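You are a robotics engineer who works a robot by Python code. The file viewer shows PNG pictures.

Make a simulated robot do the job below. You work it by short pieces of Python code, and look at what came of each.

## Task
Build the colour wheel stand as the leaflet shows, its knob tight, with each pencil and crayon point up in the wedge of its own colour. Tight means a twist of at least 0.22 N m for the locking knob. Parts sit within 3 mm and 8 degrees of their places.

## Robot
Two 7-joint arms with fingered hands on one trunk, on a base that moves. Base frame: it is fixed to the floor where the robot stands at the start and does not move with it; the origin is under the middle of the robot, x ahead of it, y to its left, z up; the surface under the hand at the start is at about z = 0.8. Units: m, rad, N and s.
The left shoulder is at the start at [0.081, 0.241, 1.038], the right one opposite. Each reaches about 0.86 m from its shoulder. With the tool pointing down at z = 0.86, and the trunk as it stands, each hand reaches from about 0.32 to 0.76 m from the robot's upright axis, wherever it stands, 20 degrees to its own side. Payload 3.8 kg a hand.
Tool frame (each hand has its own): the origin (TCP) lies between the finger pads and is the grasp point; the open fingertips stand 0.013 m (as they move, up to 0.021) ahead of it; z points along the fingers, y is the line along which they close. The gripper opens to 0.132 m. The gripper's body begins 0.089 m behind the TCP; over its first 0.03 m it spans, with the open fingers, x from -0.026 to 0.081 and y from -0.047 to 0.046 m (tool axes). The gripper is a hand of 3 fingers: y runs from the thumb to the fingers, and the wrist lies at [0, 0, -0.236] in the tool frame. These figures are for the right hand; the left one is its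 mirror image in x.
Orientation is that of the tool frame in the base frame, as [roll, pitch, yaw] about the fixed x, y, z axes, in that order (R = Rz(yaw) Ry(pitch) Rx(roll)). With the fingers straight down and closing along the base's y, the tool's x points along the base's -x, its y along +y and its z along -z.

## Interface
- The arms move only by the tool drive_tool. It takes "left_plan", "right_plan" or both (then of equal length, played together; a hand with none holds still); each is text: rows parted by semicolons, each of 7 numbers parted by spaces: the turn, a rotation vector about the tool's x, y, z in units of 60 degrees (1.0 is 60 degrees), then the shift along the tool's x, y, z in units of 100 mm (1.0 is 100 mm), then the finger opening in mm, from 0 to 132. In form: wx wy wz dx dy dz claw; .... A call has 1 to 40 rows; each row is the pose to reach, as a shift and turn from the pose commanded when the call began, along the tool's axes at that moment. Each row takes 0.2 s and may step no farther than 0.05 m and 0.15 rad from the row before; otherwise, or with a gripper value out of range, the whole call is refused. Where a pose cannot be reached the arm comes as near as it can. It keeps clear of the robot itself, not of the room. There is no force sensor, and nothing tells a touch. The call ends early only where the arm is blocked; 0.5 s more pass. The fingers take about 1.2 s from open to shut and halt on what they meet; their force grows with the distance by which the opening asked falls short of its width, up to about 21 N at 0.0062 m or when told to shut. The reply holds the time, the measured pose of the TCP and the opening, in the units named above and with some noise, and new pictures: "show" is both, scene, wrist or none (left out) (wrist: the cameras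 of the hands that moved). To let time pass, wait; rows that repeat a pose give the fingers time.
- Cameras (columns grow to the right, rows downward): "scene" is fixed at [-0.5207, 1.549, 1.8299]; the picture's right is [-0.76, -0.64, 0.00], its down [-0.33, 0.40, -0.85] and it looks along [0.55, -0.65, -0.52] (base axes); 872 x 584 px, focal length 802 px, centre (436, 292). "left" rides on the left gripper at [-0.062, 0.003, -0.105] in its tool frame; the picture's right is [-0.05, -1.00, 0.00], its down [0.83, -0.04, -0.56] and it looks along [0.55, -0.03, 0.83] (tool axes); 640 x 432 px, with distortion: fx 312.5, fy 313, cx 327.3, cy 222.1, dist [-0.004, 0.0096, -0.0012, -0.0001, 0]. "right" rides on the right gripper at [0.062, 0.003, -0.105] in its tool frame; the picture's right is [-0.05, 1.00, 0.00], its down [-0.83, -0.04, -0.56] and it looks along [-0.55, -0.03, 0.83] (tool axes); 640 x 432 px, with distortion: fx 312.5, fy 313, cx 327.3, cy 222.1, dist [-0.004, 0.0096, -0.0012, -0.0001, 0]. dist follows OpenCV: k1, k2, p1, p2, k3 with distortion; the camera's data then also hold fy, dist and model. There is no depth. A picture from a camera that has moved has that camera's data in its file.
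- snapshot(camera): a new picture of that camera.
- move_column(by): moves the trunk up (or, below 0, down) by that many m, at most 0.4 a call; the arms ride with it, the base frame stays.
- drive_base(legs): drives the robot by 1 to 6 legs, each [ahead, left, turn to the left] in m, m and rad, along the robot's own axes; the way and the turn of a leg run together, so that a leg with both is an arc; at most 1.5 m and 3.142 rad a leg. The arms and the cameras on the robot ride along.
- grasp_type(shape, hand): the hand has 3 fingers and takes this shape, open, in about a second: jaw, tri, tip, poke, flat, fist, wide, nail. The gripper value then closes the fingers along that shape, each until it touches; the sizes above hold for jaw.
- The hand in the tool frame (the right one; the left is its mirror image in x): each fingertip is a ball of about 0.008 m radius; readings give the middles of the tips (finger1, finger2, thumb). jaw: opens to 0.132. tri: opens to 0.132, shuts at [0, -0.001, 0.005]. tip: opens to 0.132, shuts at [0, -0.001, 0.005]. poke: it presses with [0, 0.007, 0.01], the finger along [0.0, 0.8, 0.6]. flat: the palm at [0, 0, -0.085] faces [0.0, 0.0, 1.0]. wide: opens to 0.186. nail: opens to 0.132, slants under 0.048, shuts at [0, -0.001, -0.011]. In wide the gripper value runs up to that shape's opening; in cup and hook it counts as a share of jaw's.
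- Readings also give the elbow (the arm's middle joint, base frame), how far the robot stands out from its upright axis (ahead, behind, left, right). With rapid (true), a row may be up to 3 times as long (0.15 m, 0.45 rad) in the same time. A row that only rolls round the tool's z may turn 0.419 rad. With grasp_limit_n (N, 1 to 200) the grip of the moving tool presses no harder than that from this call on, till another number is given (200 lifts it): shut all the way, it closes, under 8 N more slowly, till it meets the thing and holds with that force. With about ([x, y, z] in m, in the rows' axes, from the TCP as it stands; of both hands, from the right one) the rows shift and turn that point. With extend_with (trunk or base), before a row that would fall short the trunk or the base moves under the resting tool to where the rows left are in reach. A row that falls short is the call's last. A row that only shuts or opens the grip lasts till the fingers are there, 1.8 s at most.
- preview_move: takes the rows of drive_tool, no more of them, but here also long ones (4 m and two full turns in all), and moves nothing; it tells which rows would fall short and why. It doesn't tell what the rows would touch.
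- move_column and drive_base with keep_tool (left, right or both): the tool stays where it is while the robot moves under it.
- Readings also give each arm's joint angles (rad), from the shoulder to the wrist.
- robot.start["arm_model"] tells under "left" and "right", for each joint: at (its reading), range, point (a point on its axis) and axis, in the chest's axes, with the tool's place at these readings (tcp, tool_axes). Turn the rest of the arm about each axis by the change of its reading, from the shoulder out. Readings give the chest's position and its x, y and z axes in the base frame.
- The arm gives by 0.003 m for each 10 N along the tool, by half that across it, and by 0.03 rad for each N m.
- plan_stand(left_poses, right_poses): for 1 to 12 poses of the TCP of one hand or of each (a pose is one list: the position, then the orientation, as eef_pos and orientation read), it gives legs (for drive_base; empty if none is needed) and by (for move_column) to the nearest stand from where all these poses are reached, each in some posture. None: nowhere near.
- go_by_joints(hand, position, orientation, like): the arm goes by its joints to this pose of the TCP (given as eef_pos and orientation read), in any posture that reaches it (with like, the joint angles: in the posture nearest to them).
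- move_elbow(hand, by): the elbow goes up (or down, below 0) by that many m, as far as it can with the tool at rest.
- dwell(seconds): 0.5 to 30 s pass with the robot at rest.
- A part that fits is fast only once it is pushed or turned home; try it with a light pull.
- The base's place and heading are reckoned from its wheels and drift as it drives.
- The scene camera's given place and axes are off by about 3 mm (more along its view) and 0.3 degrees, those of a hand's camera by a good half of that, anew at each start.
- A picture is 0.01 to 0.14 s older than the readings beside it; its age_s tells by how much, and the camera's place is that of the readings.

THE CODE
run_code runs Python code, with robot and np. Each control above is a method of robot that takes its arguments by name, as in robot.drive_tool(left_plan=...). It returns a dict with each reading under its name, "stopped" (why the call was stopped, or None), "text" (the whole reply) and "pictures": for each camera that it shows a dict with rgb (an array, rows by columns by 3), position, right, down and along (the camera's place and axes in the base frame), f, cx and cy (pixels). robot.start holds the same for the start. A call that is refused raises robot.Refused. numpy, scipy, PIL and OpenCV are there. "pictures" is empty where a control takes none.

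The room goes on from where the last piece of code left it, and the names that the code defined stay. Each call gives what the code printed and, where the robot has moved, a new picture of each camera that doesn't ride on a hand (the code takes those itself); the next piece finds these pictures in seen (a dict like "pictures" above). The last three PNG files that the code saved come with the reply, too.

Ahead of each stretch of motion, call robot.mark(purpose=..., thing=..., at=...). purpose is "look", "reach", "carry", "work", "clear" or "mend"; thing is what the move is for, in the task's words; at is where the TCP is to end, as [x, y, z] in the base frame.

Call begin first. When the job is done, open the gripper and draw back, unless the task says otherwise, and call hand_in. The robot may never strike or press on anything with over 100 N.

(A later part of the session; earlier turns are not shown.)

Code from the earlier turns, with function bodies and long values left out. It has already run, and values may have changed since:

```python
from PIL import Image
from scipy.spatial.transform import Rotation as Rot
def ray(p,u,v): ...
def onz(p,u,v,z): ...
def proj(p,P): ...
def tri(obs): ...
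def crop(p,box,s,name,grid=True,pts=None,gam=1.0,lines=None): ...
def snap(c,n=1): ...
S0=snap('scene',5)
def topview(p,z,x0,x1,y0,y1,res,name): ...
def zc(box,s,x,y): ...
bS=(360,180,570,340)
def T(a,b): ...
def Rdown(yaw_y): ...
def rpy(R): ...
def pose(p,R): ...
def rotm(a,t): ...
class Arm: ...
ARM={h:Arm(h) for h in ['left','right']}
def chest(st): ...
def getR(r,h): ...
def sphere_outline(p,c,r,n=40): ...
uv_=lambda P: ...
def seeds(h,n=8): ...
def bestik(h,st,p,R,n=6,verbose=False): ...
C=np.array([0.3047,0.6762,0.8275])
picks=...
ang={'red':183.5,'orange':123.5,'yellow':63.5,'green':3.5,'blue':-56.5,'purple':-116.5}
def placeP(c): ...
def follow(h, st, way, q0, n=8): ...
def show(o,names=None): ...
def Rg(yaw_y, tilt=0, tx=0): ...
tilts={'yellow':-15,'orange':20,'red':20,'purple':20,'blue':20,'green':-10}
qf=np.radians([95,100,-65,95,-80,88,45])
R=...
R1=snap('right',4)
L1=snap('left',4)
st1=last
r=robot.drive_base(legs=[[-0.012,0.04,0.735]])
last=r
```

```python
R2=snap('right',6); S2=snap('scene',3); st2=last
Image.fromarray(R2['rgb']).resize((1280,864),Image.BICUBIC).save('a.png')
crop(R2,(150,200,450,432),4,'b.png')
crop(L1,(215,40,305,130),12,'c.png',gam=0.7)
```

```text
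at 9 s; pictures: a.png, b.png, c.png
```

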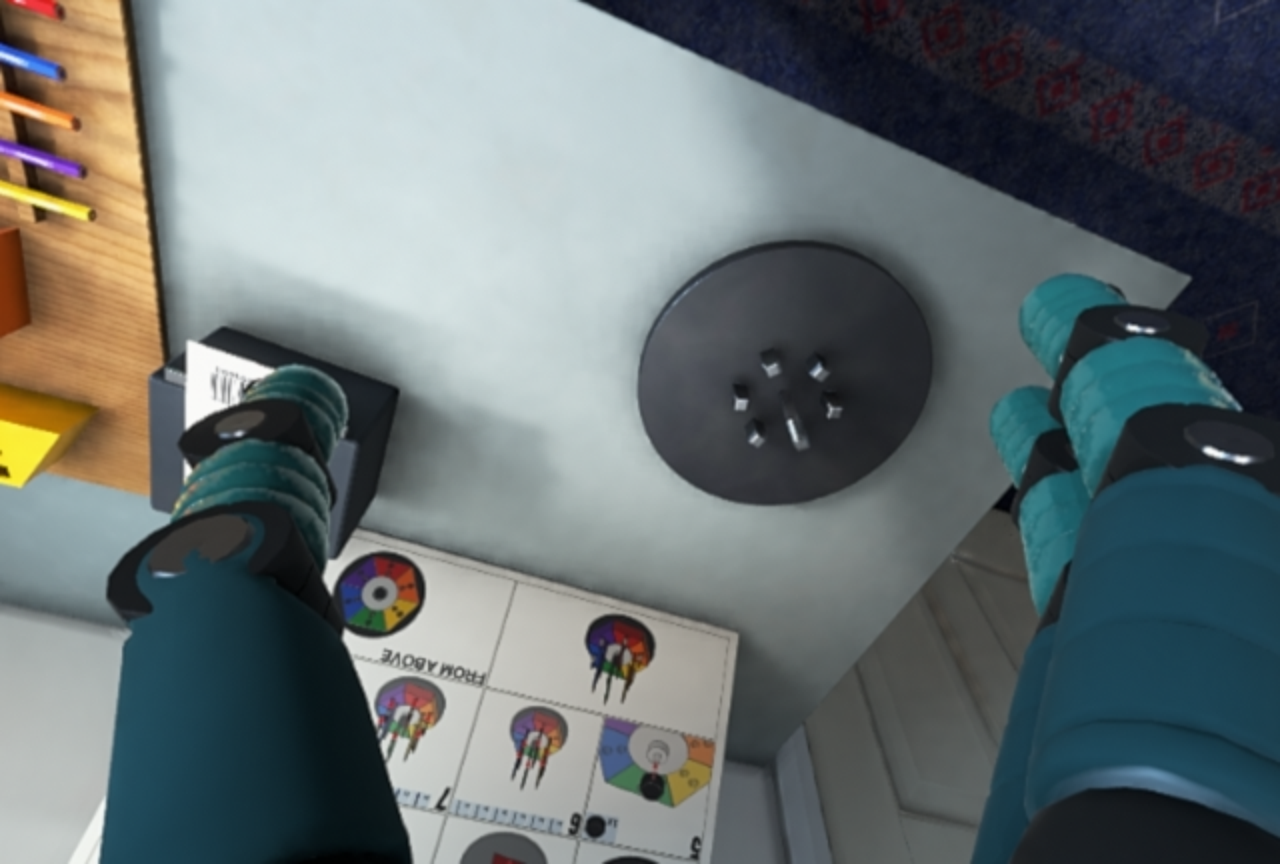

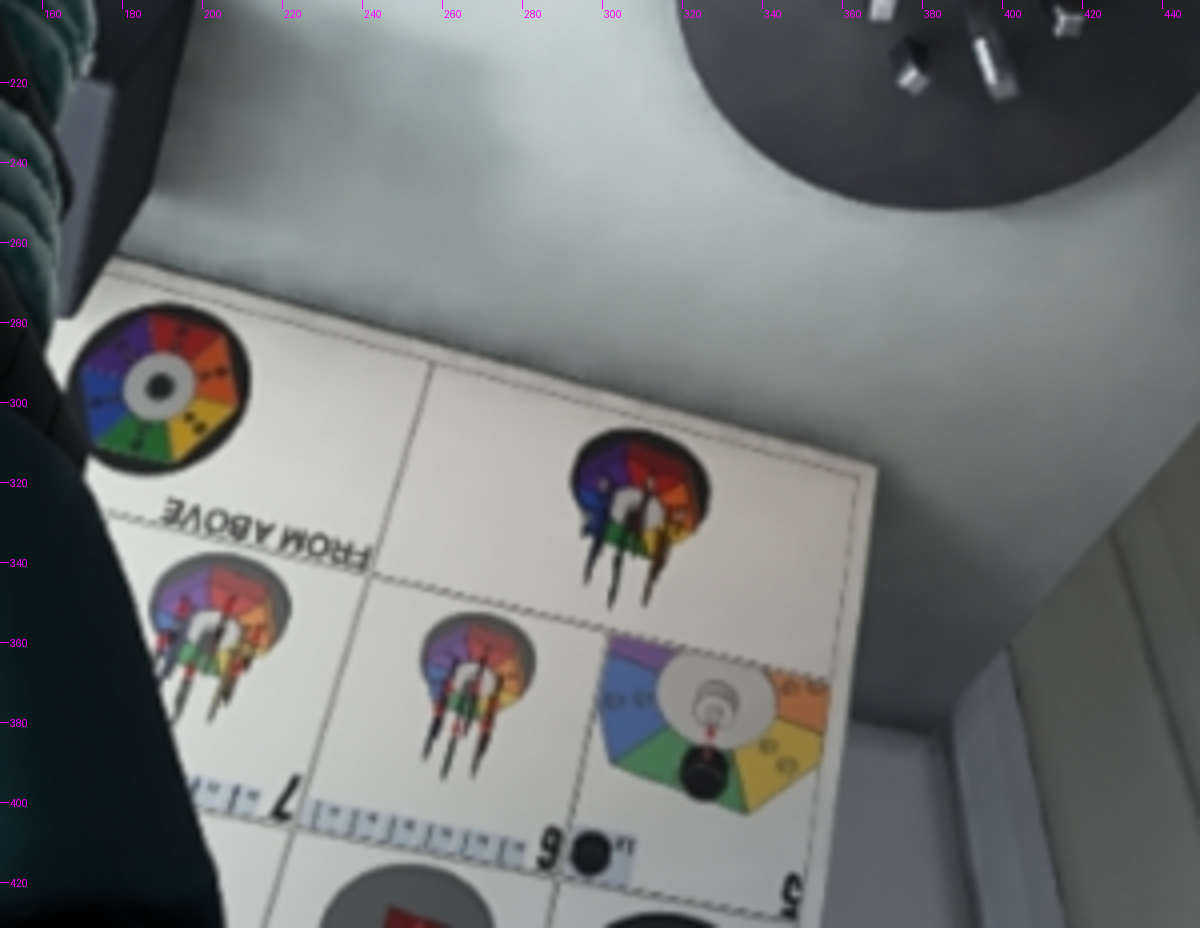

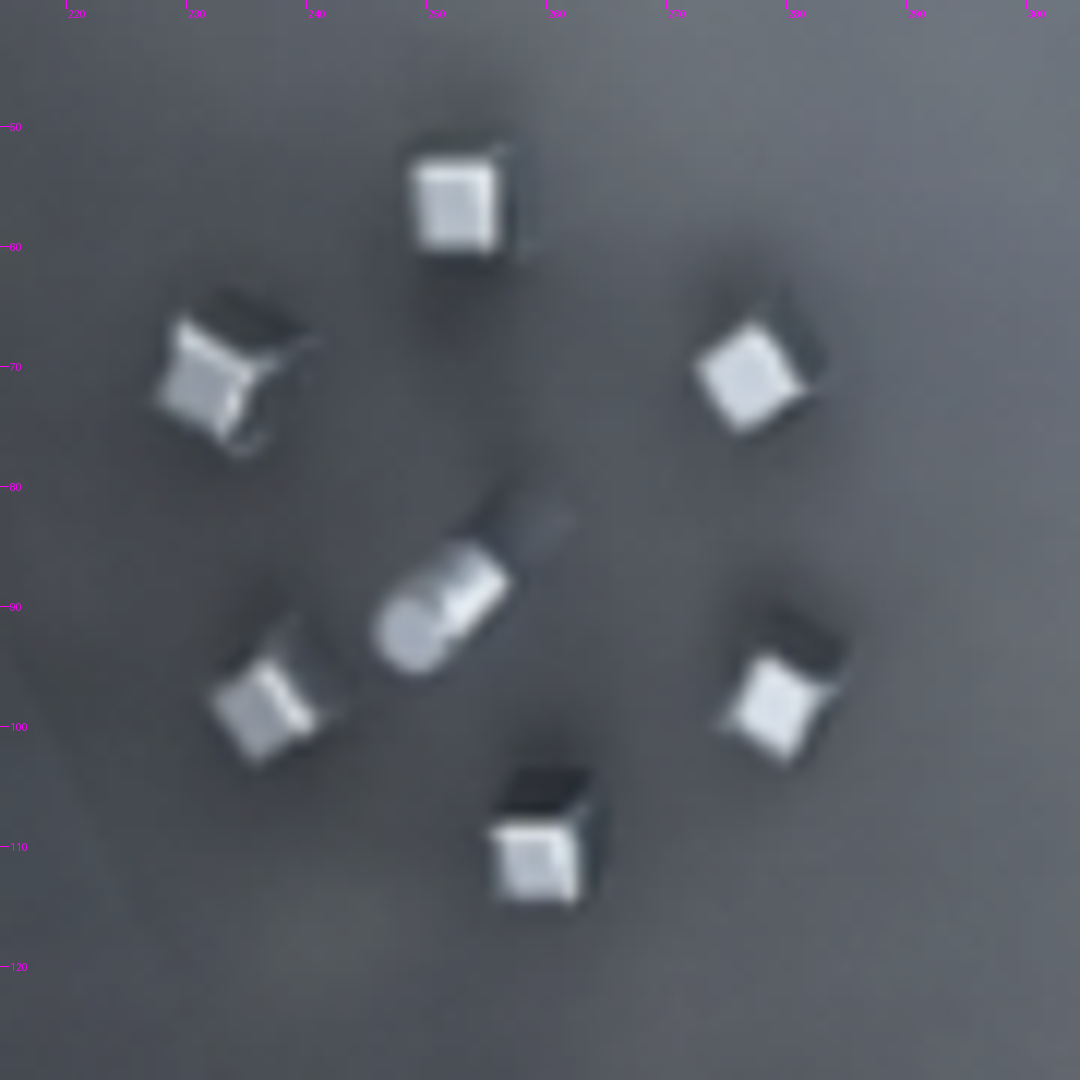

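```python
from scipy.ndimage import gaussian_filter1d
CMD={}
def sync(r,hands=('left','right')):
    for h in hands: CMD[h]=[np.array(r[h+'_eef_pos']),getR(r,h),CMD[h][2] if h in CMD else 132.]
sync(last)
def meas(h,r=None):
    r=r or last; return np.array(r[h+'_eef_pos']),getR(r,h)
def dense(h,wps,smooth,vmax,wmax,start=None):
    p0,R0_,g0=start or CMD[h]; P=[p0];Q=[Rot.from_matrix(R0_).as_quat()];G=[g0]
    for w in wps:
        p,R=np.array(w[0],float),w[1]; g=w[2] if len(w)>2 and w[2] is not None else g0
        vm=w[3] if len(w)>3 else vmax
        rv=Rot.from_matrix(R0_.T@R).as_rotvec()
        n=max(2,int(np.ceil(10*max(np.linalg.norm(p-p0)/vm,np.linalg.norm(rv)/wmax))))
        for s in np.linspace(0,1,n+1)[1:]:
            P.append(p0+(p-p0)*s); q=Rot.from_matrix(R0_@Rot.from_rotvec(rv*s).as_matrix()).as_quat()
            Q.append(q if q@Q[-1]>0 else -q); G.append(g0+(g-g0)*s)
        p0,R0_,g0=p,R,g
    X=np.c_[P,Q,G]
    if smooth>0 and len(X)>4:
        k=int(smooth*10*3); Xp=np.vstack([np.repeat(X[:1],k,0),X,np.repeat(X[-1:],k,0)])
        X=gaussian_filter1d(Xp,smooth*10,axis=0,mode='nearest',truncate=3.0); X=X[k//2:len(X)-k//2]
        X[0]=Xp[0];X[-1]=Xp[-1]
    return X
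def sample(X,N):
    t=np.linspace(0,len(X)-1,N+1)[1:]
    Y=np.stack([np.interp(t,np.arange(len(X)),X[:,i]) for i in range(8)],1)
    return [(y[:3],Rot.from_quat(y[3:7]).as_matrix(),y[7]) for y in Y]
def rows_txt(h,seq,start=None):
    p0,R0_,_=start or CMD[h]; out=[]
    for p,R,g in seq:
        w=Rot.from_matrix(R0_.T@R).as_rotvec()/np.radians(60); d=R0_.T@(p-p0)/0.1
        out.append(' '.join('%.5f'%x for x in np.r_[w,d])+' %.1f'%np.clip(g,0,132))
    return '; '.join(out)
def plan(smooth=0.7,vmax=0.046,wmax=0.14,**hw):
    Xs={h:dense(h,w,smooth,vmax,wmax) for h,w in hw.items()}
    N=max(int(np.ceil((len(X)-1)/10)) for X in Xs.values())
    return {h:sample(X,N) for h,X in Xs.items()}
def prev(seqs):
    N=len(next(iter(seqs.values()))); idx=list(range(N)) if N<=40 else list(np.unique(np.linspace(0,N-1,40).round().astype(int)))
    r=robot.preview_move(**{h+'_plan':rows_txt(h,[s[i] for i in idx]) for h,s in seqs.items()}); print('rows',N,'|',r['text']); return r
def run(seqs,verbose=True,**kw):
    global last
    N=len(next(iter(seqs.values())))
    for a in range(0,N,40):
        r=robot.drive_tool(**{h+'_plan':rows_txt(h,s[a:a+40]) for h,s in seqs.items()},**kw); last=r
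        for h,s in seqs.items(): CMD[h]=list(s[a:a+40][-1])
        if r['stopped'] or 'short' in r['text']:
            print('!!',r['text']); return r
    if verbose:
        for h in seqs: rep(h)
    return r
def rep(h):
    p,R=meas(h); e=Rot.from_matrix(R@CMD[h][1].T).as_rotvec()
    print(h,'t=%.1f'%last['clock'],'pos',p,'err mm',((p-CMD[h][0])*1000).round(1),'rot deg',np.degrees(e).round(2),'grip',last[h+'_grip_width'],'q',np.degrees(last[h+'_joint angles']).round(0))
def hv(deg): a=np.radians(deg); return np.array([np.cos(a),np.sin(a),0])
for n,uv in [('sq',(366.5,294.5)),('out',(358.5,279)),('cL',(330,279)),('cR',(385,268))]: print(n,onz(R1,*uv,0.859))
print('disc',onz(R2,391,194,0.8275))
pL=C*[1,1,0]-0.18*hv(-35)+[0,0,0.935]; RL=Rg(-125,-30)
pY=np.array([0.675,0.266,0.925]); RY=Rg(197,-15)
sq=plan(left=[(pL+[-0.04,0.02,0.09],Rg(-160,-20),132),(pL,RL,132)],right=[(pY+[-0.08,0.05,0.09],Rg(185,-10),90),(pY,RY,72)])
prev(sq);
```

```text
sq [0.6581 0.2924 0.859 ]
out [0.6253 0.2801 0.859 ]
cL [0.6232 0.2386 0.859 ]
cR [0.6058 0.3176 0.859 ]
disc [0.2897 0.6758 0.8275]
rows 16 | every row is in reach
left fingertips at the last pose, as now bent (base frame): [[0.107, 0.722, 0.925], [0.124, 0.711, 0.937], [0.201, 0.839, 0.932]]
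right fingertips at the last pose, as now bent (base frame): [[0.608, 0.232, 0.925], [0.601, 0.254, 0.919], [0.747, 0.287, 0.923]]
at 9 s; pictures: scene
```

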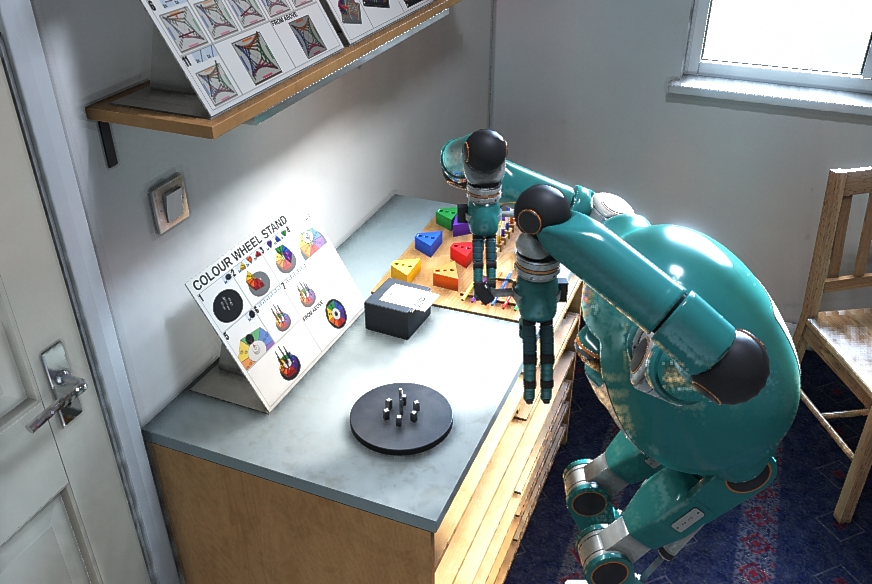

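```python
print(onz(S0,*zc(bS,6,220,503),0.859),onz(S0,*zc(bS,6,299,517),0.859))
C=np.array([0.292,0.677,0.8275])
pL=C*[1,1,0]-0.185*hv(-35)+[0,0,0.935]; RL=Rg(-125,-30)
pY=np.array([0.635,0.286,0.925]); RY=Rg(200,-15)
sq=plan(left=[(pL+[-0.04,0.02,0.09],Rg(-160,-20),132),(pL,RL,132)],right=[(pY+[-0.08,0.04,0.09],Rg(185,-10),90),(pY,RY,72)])
r=prev(sq)
if 'every row' in r['text']:
    robot.mark(purpose='reach',thing='yellow wedge',at=list(pY))
    run(sq); print(last['right_fingertips'])
    R3=snap('right',4); L3=snap('left',4); st3=last
    Image.fromarray(R3['rgb']).resize((1280,864),Image.BICUBIC).save('a.png')
    Image.fromarray(L3['rgb']).resize((1280,864),Image.BICUBIC).save('b.png')
```

```text
[0.6732 0.2871 0.859 ] [0.6404 0.2748 0.859 ]
rows 16 | every row is in reach
left fingertips at the last pose, as now bent (base frame): [[0.091, 0.726, 0.925], [0.108, 0.714, 0.937], [0.184, 0.843, 0.932]]
right fingertips at the last pose, as now bent (base frame): [[0.57, 0.248, 0.925], [0.562, 0.27, 0.919], [0.706, 0.31, 0.923]]
left t=13.0 pos [0.1388 0.7821 0.936 ] err mm [-1.7 -1.   1. ] rot deg [0.04 0.01 0.24] grip 0.1315 q [ 10. 131.  12. 107. -27.  54.  25.]
right t=13.0 pos [0.6352 0.2881 0.9268] err mm [0.2 2.1 1.8] rot deg [-0.08  0.18 -0.24] grip 0.071 q [ 119.   90.  -81.   93.   95. -104. -129.]
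[[0.0123, 0.0416, 0.0052], [-0.0114, 0.0421, 0.0058], [0.0004, -0.0449, 0.0048]]
at 13 s; pictures: scene, a.png, b.png
```

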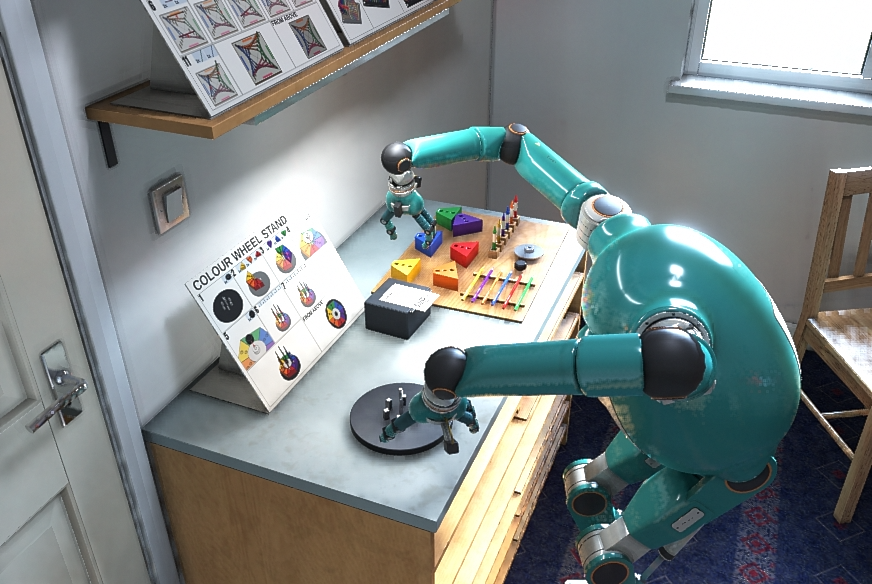

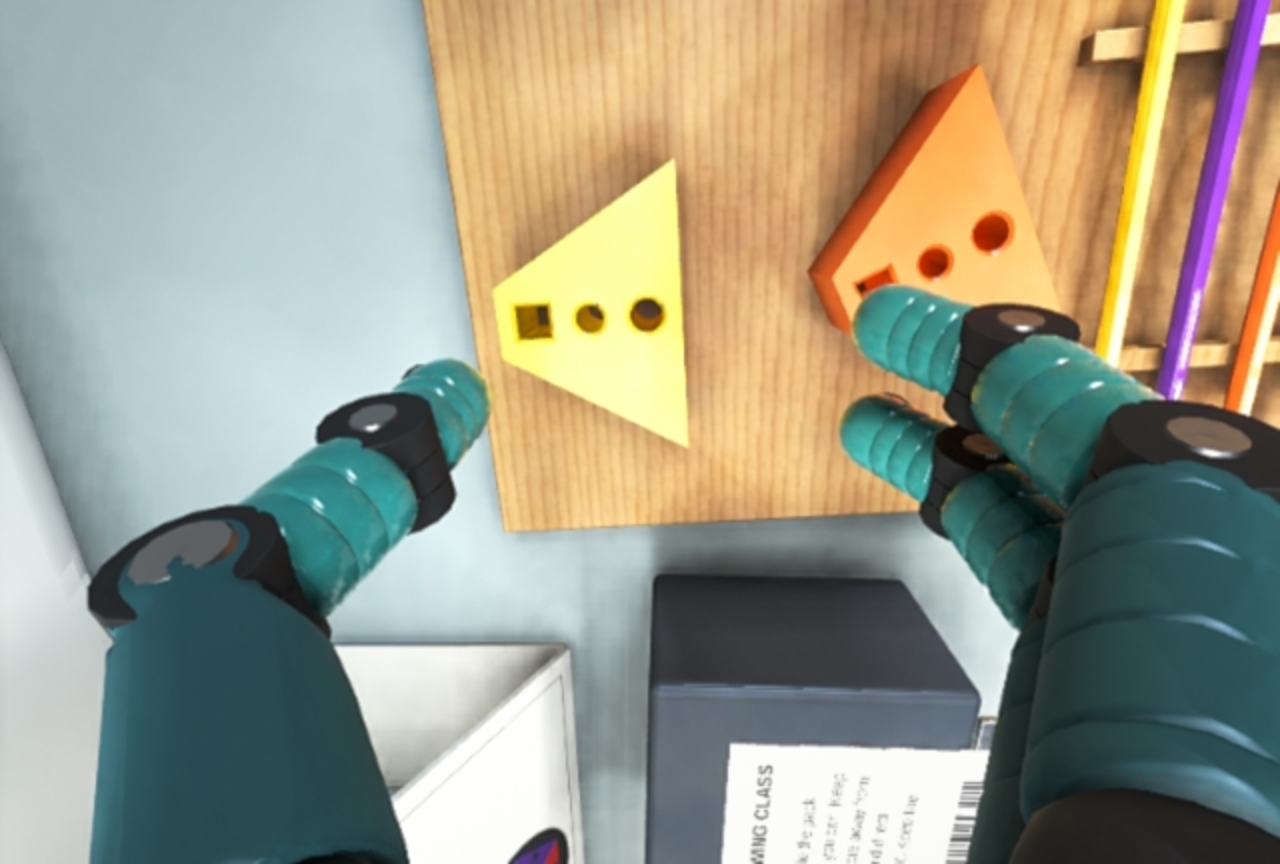

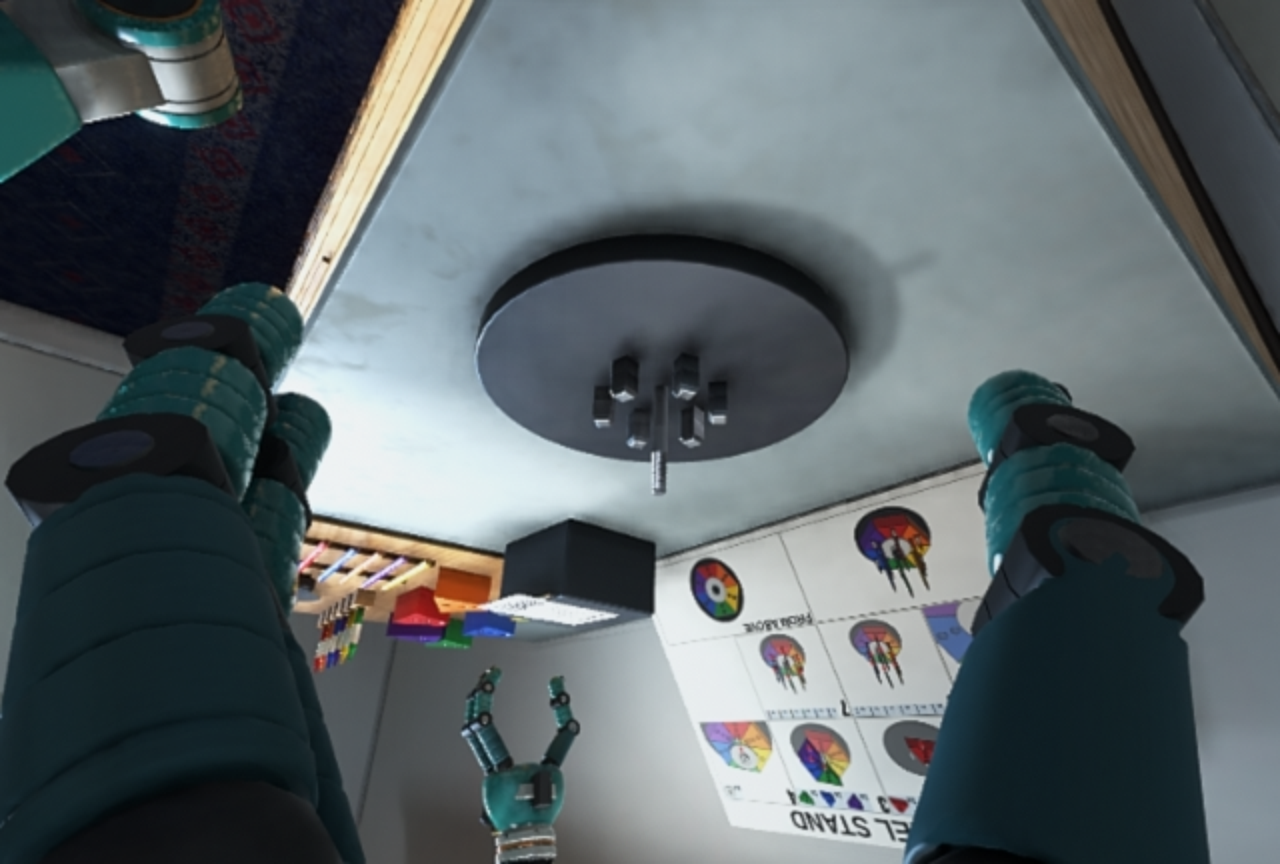

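```python
def on_tool_x(p,r,h,u,v,x):
    P,R=meas(h,r); o,d=ray(p,u,v); o=R.T@(o-P); d=R.T@d; return o+d*(x-o[0])/d[0]
print('thumb dip',on_tool_x(R3,st3,'right',186.5,208,0.0105),'pip',on_tool_x(R3,st3,'right',93,277,0.012))
print('f1 dip',on_tool_x(R3,st3,'right',510.5,160,0.022),'pip',on_tool_x(R3,st3,'right',604,218,0.0235))
print('open thumb dip',on_tool_x(R1,st1,'right',119,212,0.0105),'pip',on_tool_x(R1,st1,'right',98,273,0.012))
crop(R3,(230,60,370,240),6,'a.png')
crop(L3,(280,160,380,260),10,'b.png',gam=0.7)
a=Image.fromarray(R1['rgb']).crop((435,155,530,265)).rotate(180).resize((570,660),Image.BICUBIC)
b=Image.fromarray(R3['rgb']).crop((355,362,505,432)).rotate(-90,expand=True).resize((315,675),Image.BICUBIC)
c=Image.fromarray(L3['rgb']).crop((320,225,500,425)).rotate(180).resize((720,800),Image.BICUBIC)
I=Image.new('RGB',(1610,800)); I.paste(a,(0,0)); I.paste(b,(570,0)); I.paste(c,(890,0)); I.save('c.png')
```

```text
thumb dip [ 0.0105 -0.0449 -0.0164] pip [ 0.012  -0.0542 -0.0495]
f1 dip [ 0.022   0.0556 -0.0169] pip [ 0.0235  0.0573 -0.0508]
open thumb dip [ 0.0105 -0.0704 -0.0136] pip [ 0.012  -0.0567 -0.046 ]
at 13 s; pictures: a.png, b.png, c.png
```

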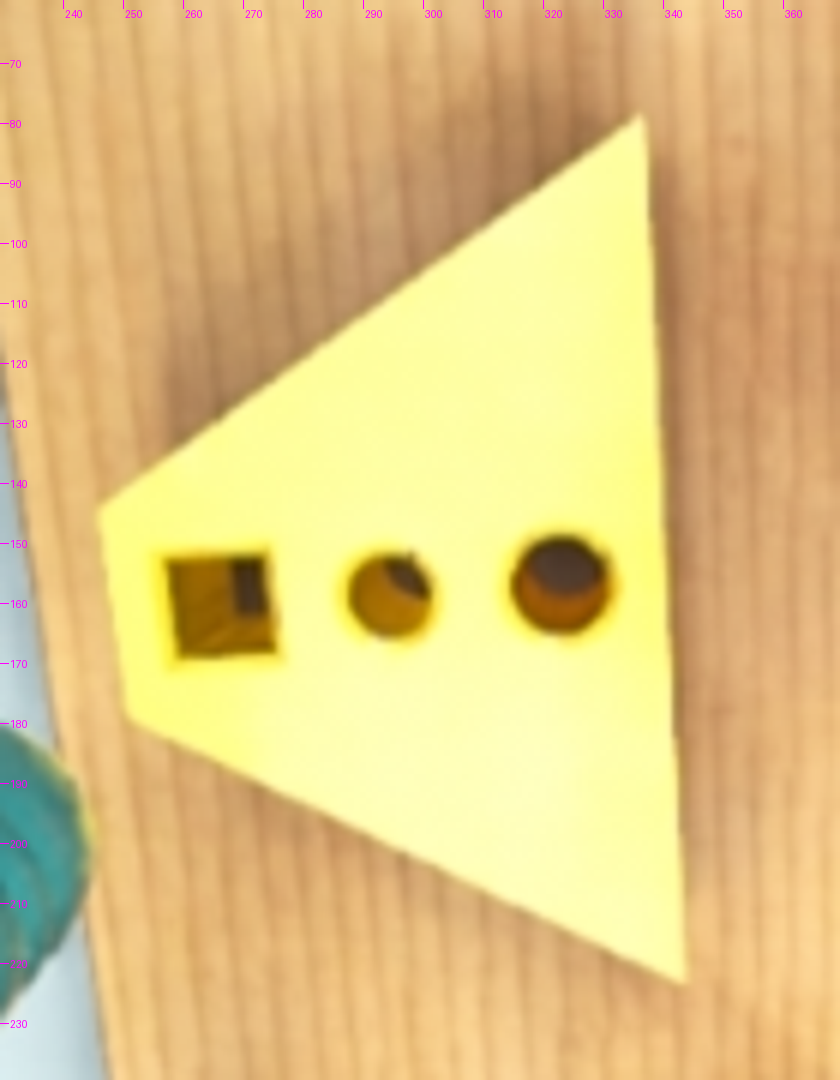

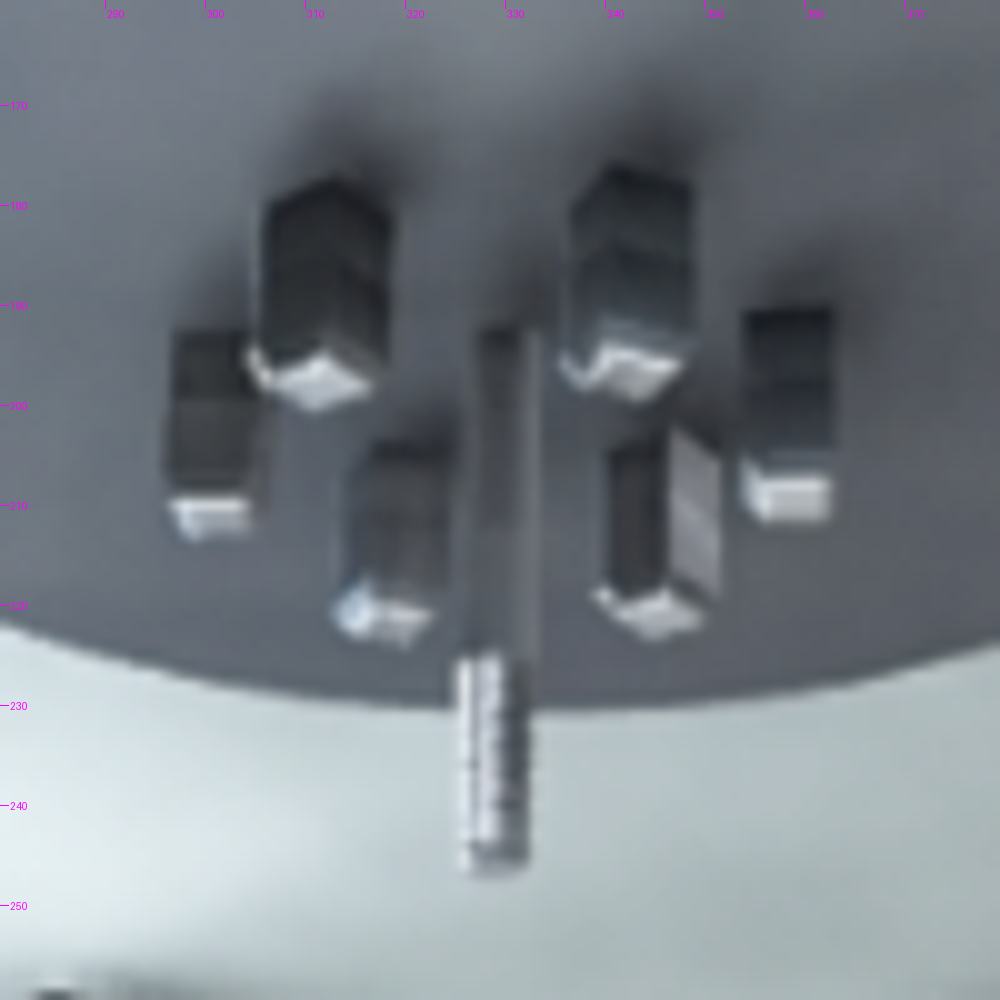

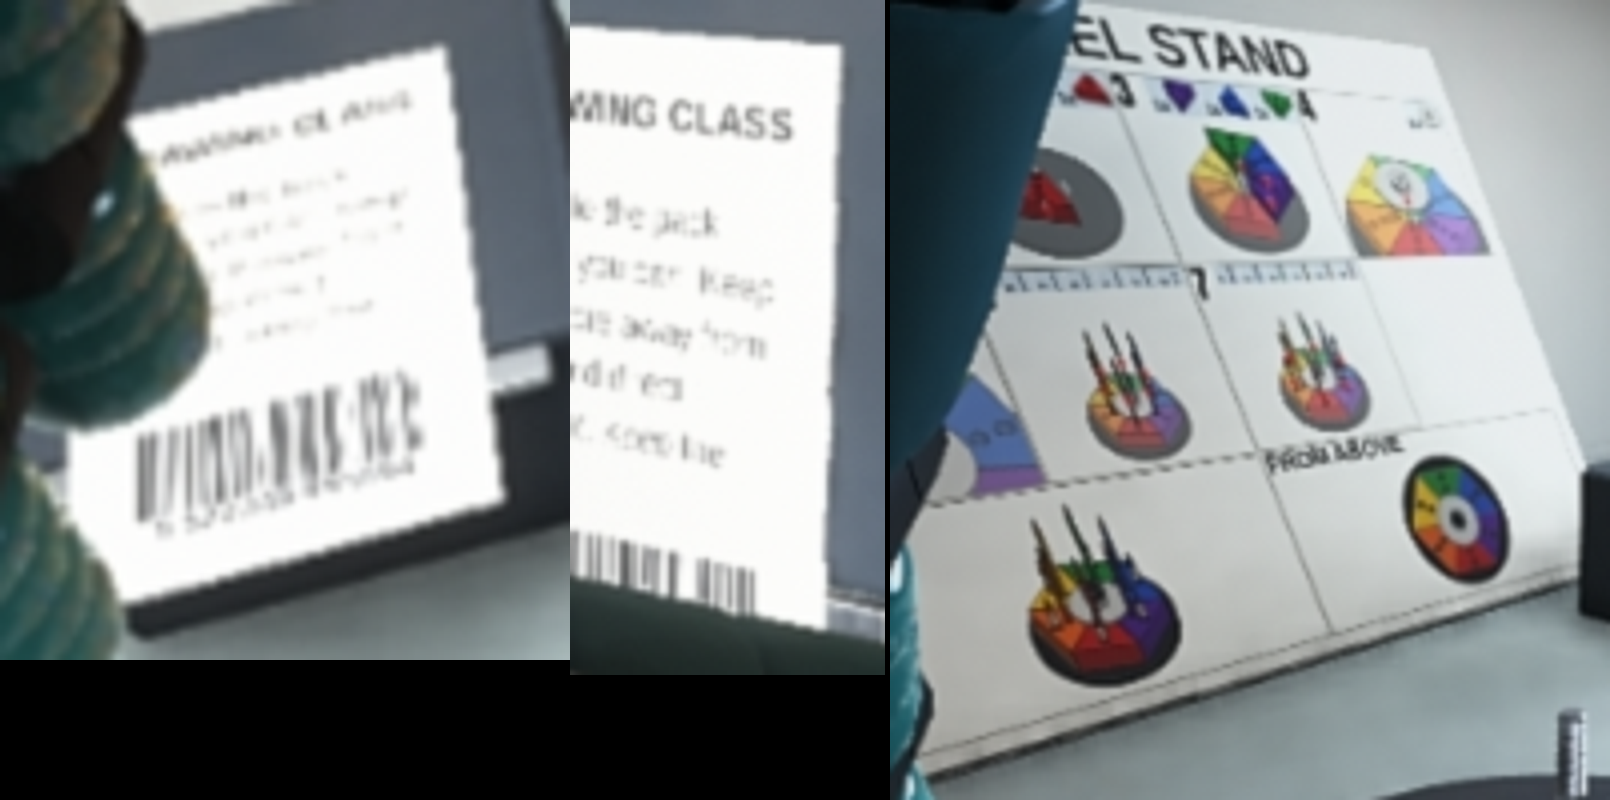

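```python
ps=[robot.snapshot(camera='right')['pictures']['right'] for i in range(4)]
for p in ps: print(p['position'],p['along'],p['right'])
crop(R2,(355,160,435,235),12,'a.png',gam=0.7)
crop(R2,(0,0,110,260),4,'b.png')
crop(R3,(380,0,640,230),4,'c.png')
```

```text
[0.643  0.2572 1.0426] [-0.0844  0.3087 -0.9474] [-0.9568 -0.2905 -0.0094]
[0.643  0.2572 1.0426] [-0.0844  0.3087 -0.9474] [-0.9568 -0.2905 -0.0094]
[0.643  0.2572 1.0426] [-0.0844  0.3087 -0.9474] [-0.9568 -0.2905 -0.0094]
[0.643  0.2572 1.0426] [-0.0844  0.3087 -0.9474] [-0.9568 -0.2905 -0.0094]
at 13 s; pictures: a.png, b.png, c.png
```

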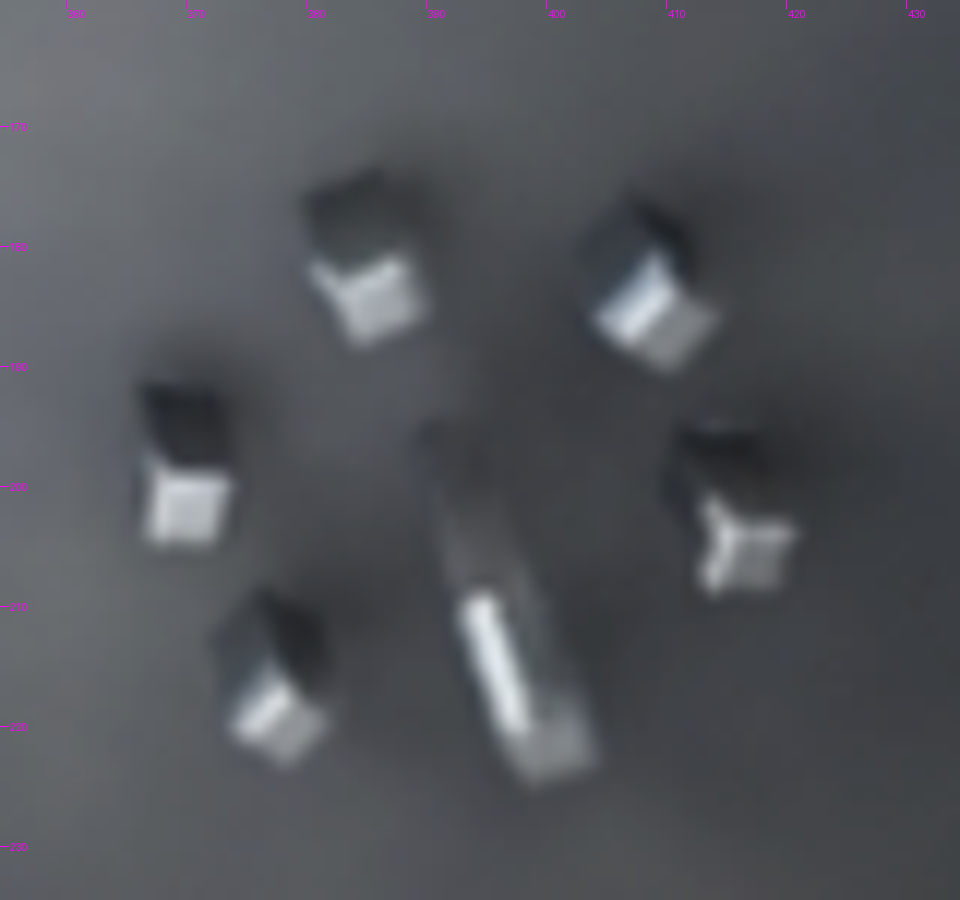

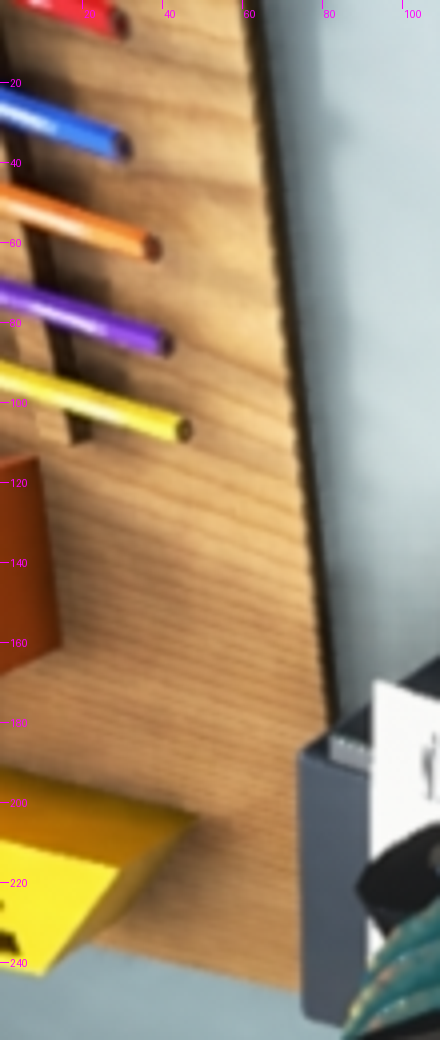

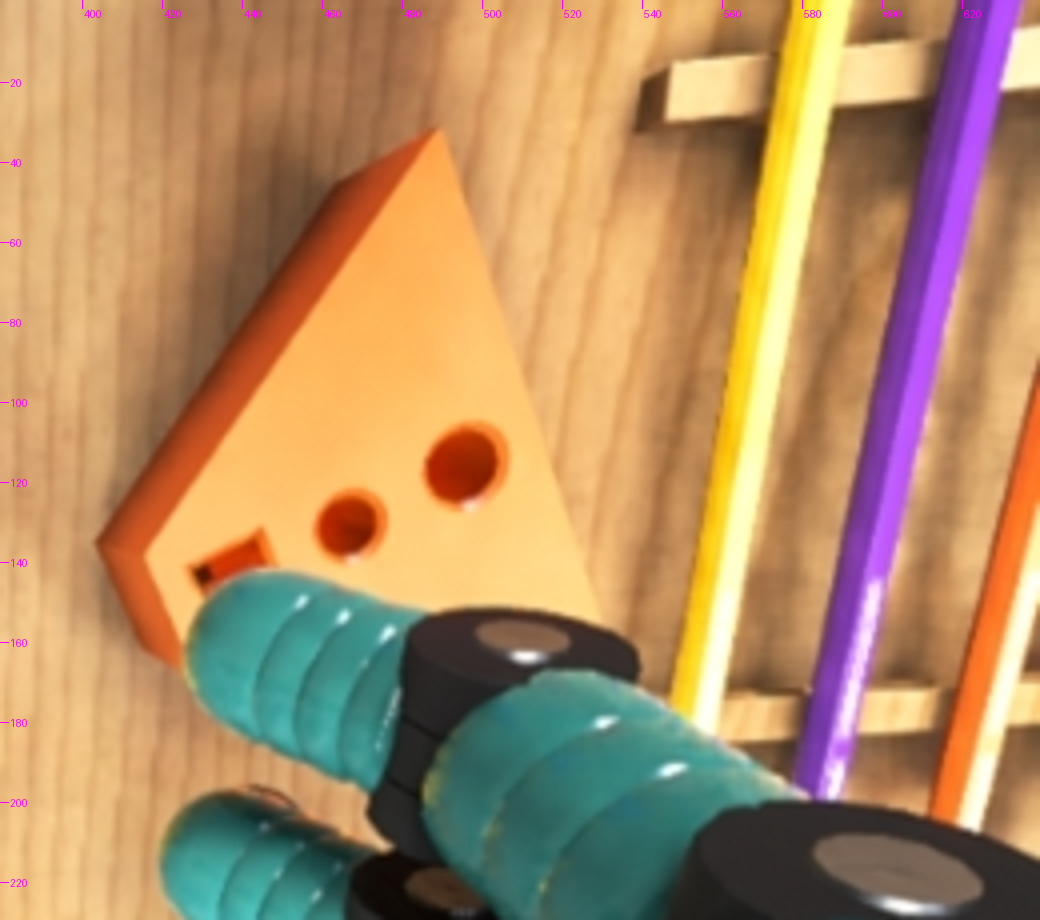

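```python
print(np.abs(ps[0]['rgb'].astype(int)-ps[1]['rgb']).mean())
b1=(355,160,435,235); b2=(280,160,380,260)
pR={-116:(190,512),183:(378,305),123:(668,328),63:(752,560),3:None,-56:(285,728)}
pL={-116:(210,518),183:(316,385),123:(636,370),63:(795,498),-56:(385,620)}
for k in pL: print(k,tri([(R2,*zc(b1,12,*pR[k])),(L3,*zc(b2,10,*pL[k]))]))
print('post',tri([(R2,*zc(b1,12,553,750)),(L3,*zc(b2,10,492,862))]))
bY=(230,60,370,240); b3=(0,0,110,260)
print('ycorner',tri([(R3,*zc(bY,6,686,985)),(R2,*zc(b3,4,120,868))]))
print('ynarrow',tri([(R3,*zc(bY,6,127,715)),(R2,*zc(b3,4,42,976))]))
print('ybottom',tri([(R3,*zc(bY,6,686,985)),(R2,*zc(b3,4,120,868))])[0], [onz(R2,*zc(b3,4,198,816),z) for z in (0.82,0.825,0.83)])
for z in (0.854,0.858):
    c=[onz(R3,*zc(bY,6,*q),z) for q in [(98,511),(644,112),(686,985),(127,715),(220,607),(391,595),(562,585)]]
    c=np.array(c); print(z,c); print('narrow',np.linalg.norm(c[0]-c[3]),'wide',np.linalg.norm(c[1]-c[2]),'len',np.linalg.norm((c[0]+c[3]-c[1]-c[2])/2),[np.linalg.norm(c[i]-(c[0]+c[3])/2) for i in (4,5,6)])
```

```text
3.844610821759259
-116 (array([0.3032, 0.6512, 0.8349]), [array([ 0.8114, -8.9415]), array([8.0863, 6.2844])])
183 (array([0.2867, 0.6647, 0.8212]), [array([-0.0163,  0.4998]), array([-0.4873, -0.3672])])
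123 (array([0.2765, 0.6988, 0.827 ]), [array([0.1344, 9.7935]), array([-10.7551,  -7.0862])])
63 (array([0.2838, 0.7155, 0.844 ]), [array([0.4638, 7.6484]), array([-8.4095, -6.0382])])
-56 (array([0.3113, 0.6701, 0.8492]), [array([ 0.4103, -9.0778]), array([8.1379, 6.7859])])
post (array([0.2947, 0.685 , 0.8788]), [array([ 0.0107, -0.3393]), array([0.3308, 0.2395])])
ycorner (array([0.6141, 0.321 , 0.8411]), [array([-0.4136,  0.4295]), array([-0.2388, -0.2866])])
ynarrow (array([0.682 , 0.3098, 0.8403]), [array([-0.7568,  0.7304]), array([-0.3151, -0.4538])])
ybottom [0.6141 0.321  0.8411] [array([0.5998, 0.327 , 0.82  ]), array([0.5943, 0.3291, 0.825 ]), array([0.5888, 0.3312, 0.83  ])]
0.854 [[0.686  0.2868 0.854 ]
 [0.6454 0.2372 0.854 ]
 [0.6158 0.3166 0.854 ]
 [0.679  0.3057 0.854 ]
 [0.6724 0.2923 0.854 ]
 [0.6564 0.2862 0.854 ]
 [0.6404 0.2803 0.854 ]]
narrow 0.020189355353407986 wide 0.08473218221540237 len 0.055376165242300955 [np.float64(0.010814859941909593), np.float64(0.027968992103759593), np.float64(0.04500844783988734)]
0.858 [[0.6851 0.2861 0.858 ]
 [0.6454 0.2376 0.858 ]
 [0.6164 0.3153 0.858 ]
 [0.6782 0.3047 0.858 ]
 [0.6718 0.2916 0.858 ]
 [0.6561 0.2856 0.858 ]
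 [0.6405 0.2798 0.858 ]]
narrow 0.01976116117836221 wide 0.08293510518008095 len 0.05420169726261265 [np.float64(0.010585488575167027), np.float64(0.027375800330615204), np.float64(0.04405386782207415)]
at 13 s; pictures: none, as the robot has not moved
```

```python
pR={-56:(190,512),-116:(378,305),183:(668,328),123:(752,560),3:(285,728)}
pL={-116:(210,518),183:(316,385),123:(636,370),3:(655,615),-56:(385,620)}
PG={}
for k in pL: 
    X,e=tri([(R2,*zc(b1,12,*pR[k])),(L3,*zc(b2,10,*pL[k]))]); PG[k]=X; print(k,X,e)
print((PG[3]+PG[183])/2,(PG[-56]+PG[123])/2,np.linalg.norm(PG[3]-PG[183])/2,np.linalg.norm(PG[-56]-PG[123])/2)
# R0 + R1 (0.24 m base shift)
crop(R1,(200,150,430,340),5,'a.png')
crop(L3,(130,250,340,340),6,'b.png')
```

```text
-116 [0.2817 0.656  0.8381] [array([0.0171, 0.0031]), array([ 0.0044, -0.0236])]
183 [0.2644 0.6817 0.8381] [array([0.0121, 0.0992]), array([-0.0947, -0.0959])]
123 [0.278  0.7103 0.8378] [array([0.0215, 0.0946]), array([-0.0882, -0.1012])]
3 [0.3259 0.6858 0.8378] [array([ 0.0165, -0.1235]), array([0.1296, 0.07  ])]
-56 [0.3124 0.6582 0.8376] [array([ 0.02  , -0.1248]), array([0.1244, 0.0637])]
[0.2952 0.6838 0.8379] [0.2952 0.6842 0.8377] 0.03083858673929934 0.031216608921846696
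at 13 s; pictures: a.png, b.png
```

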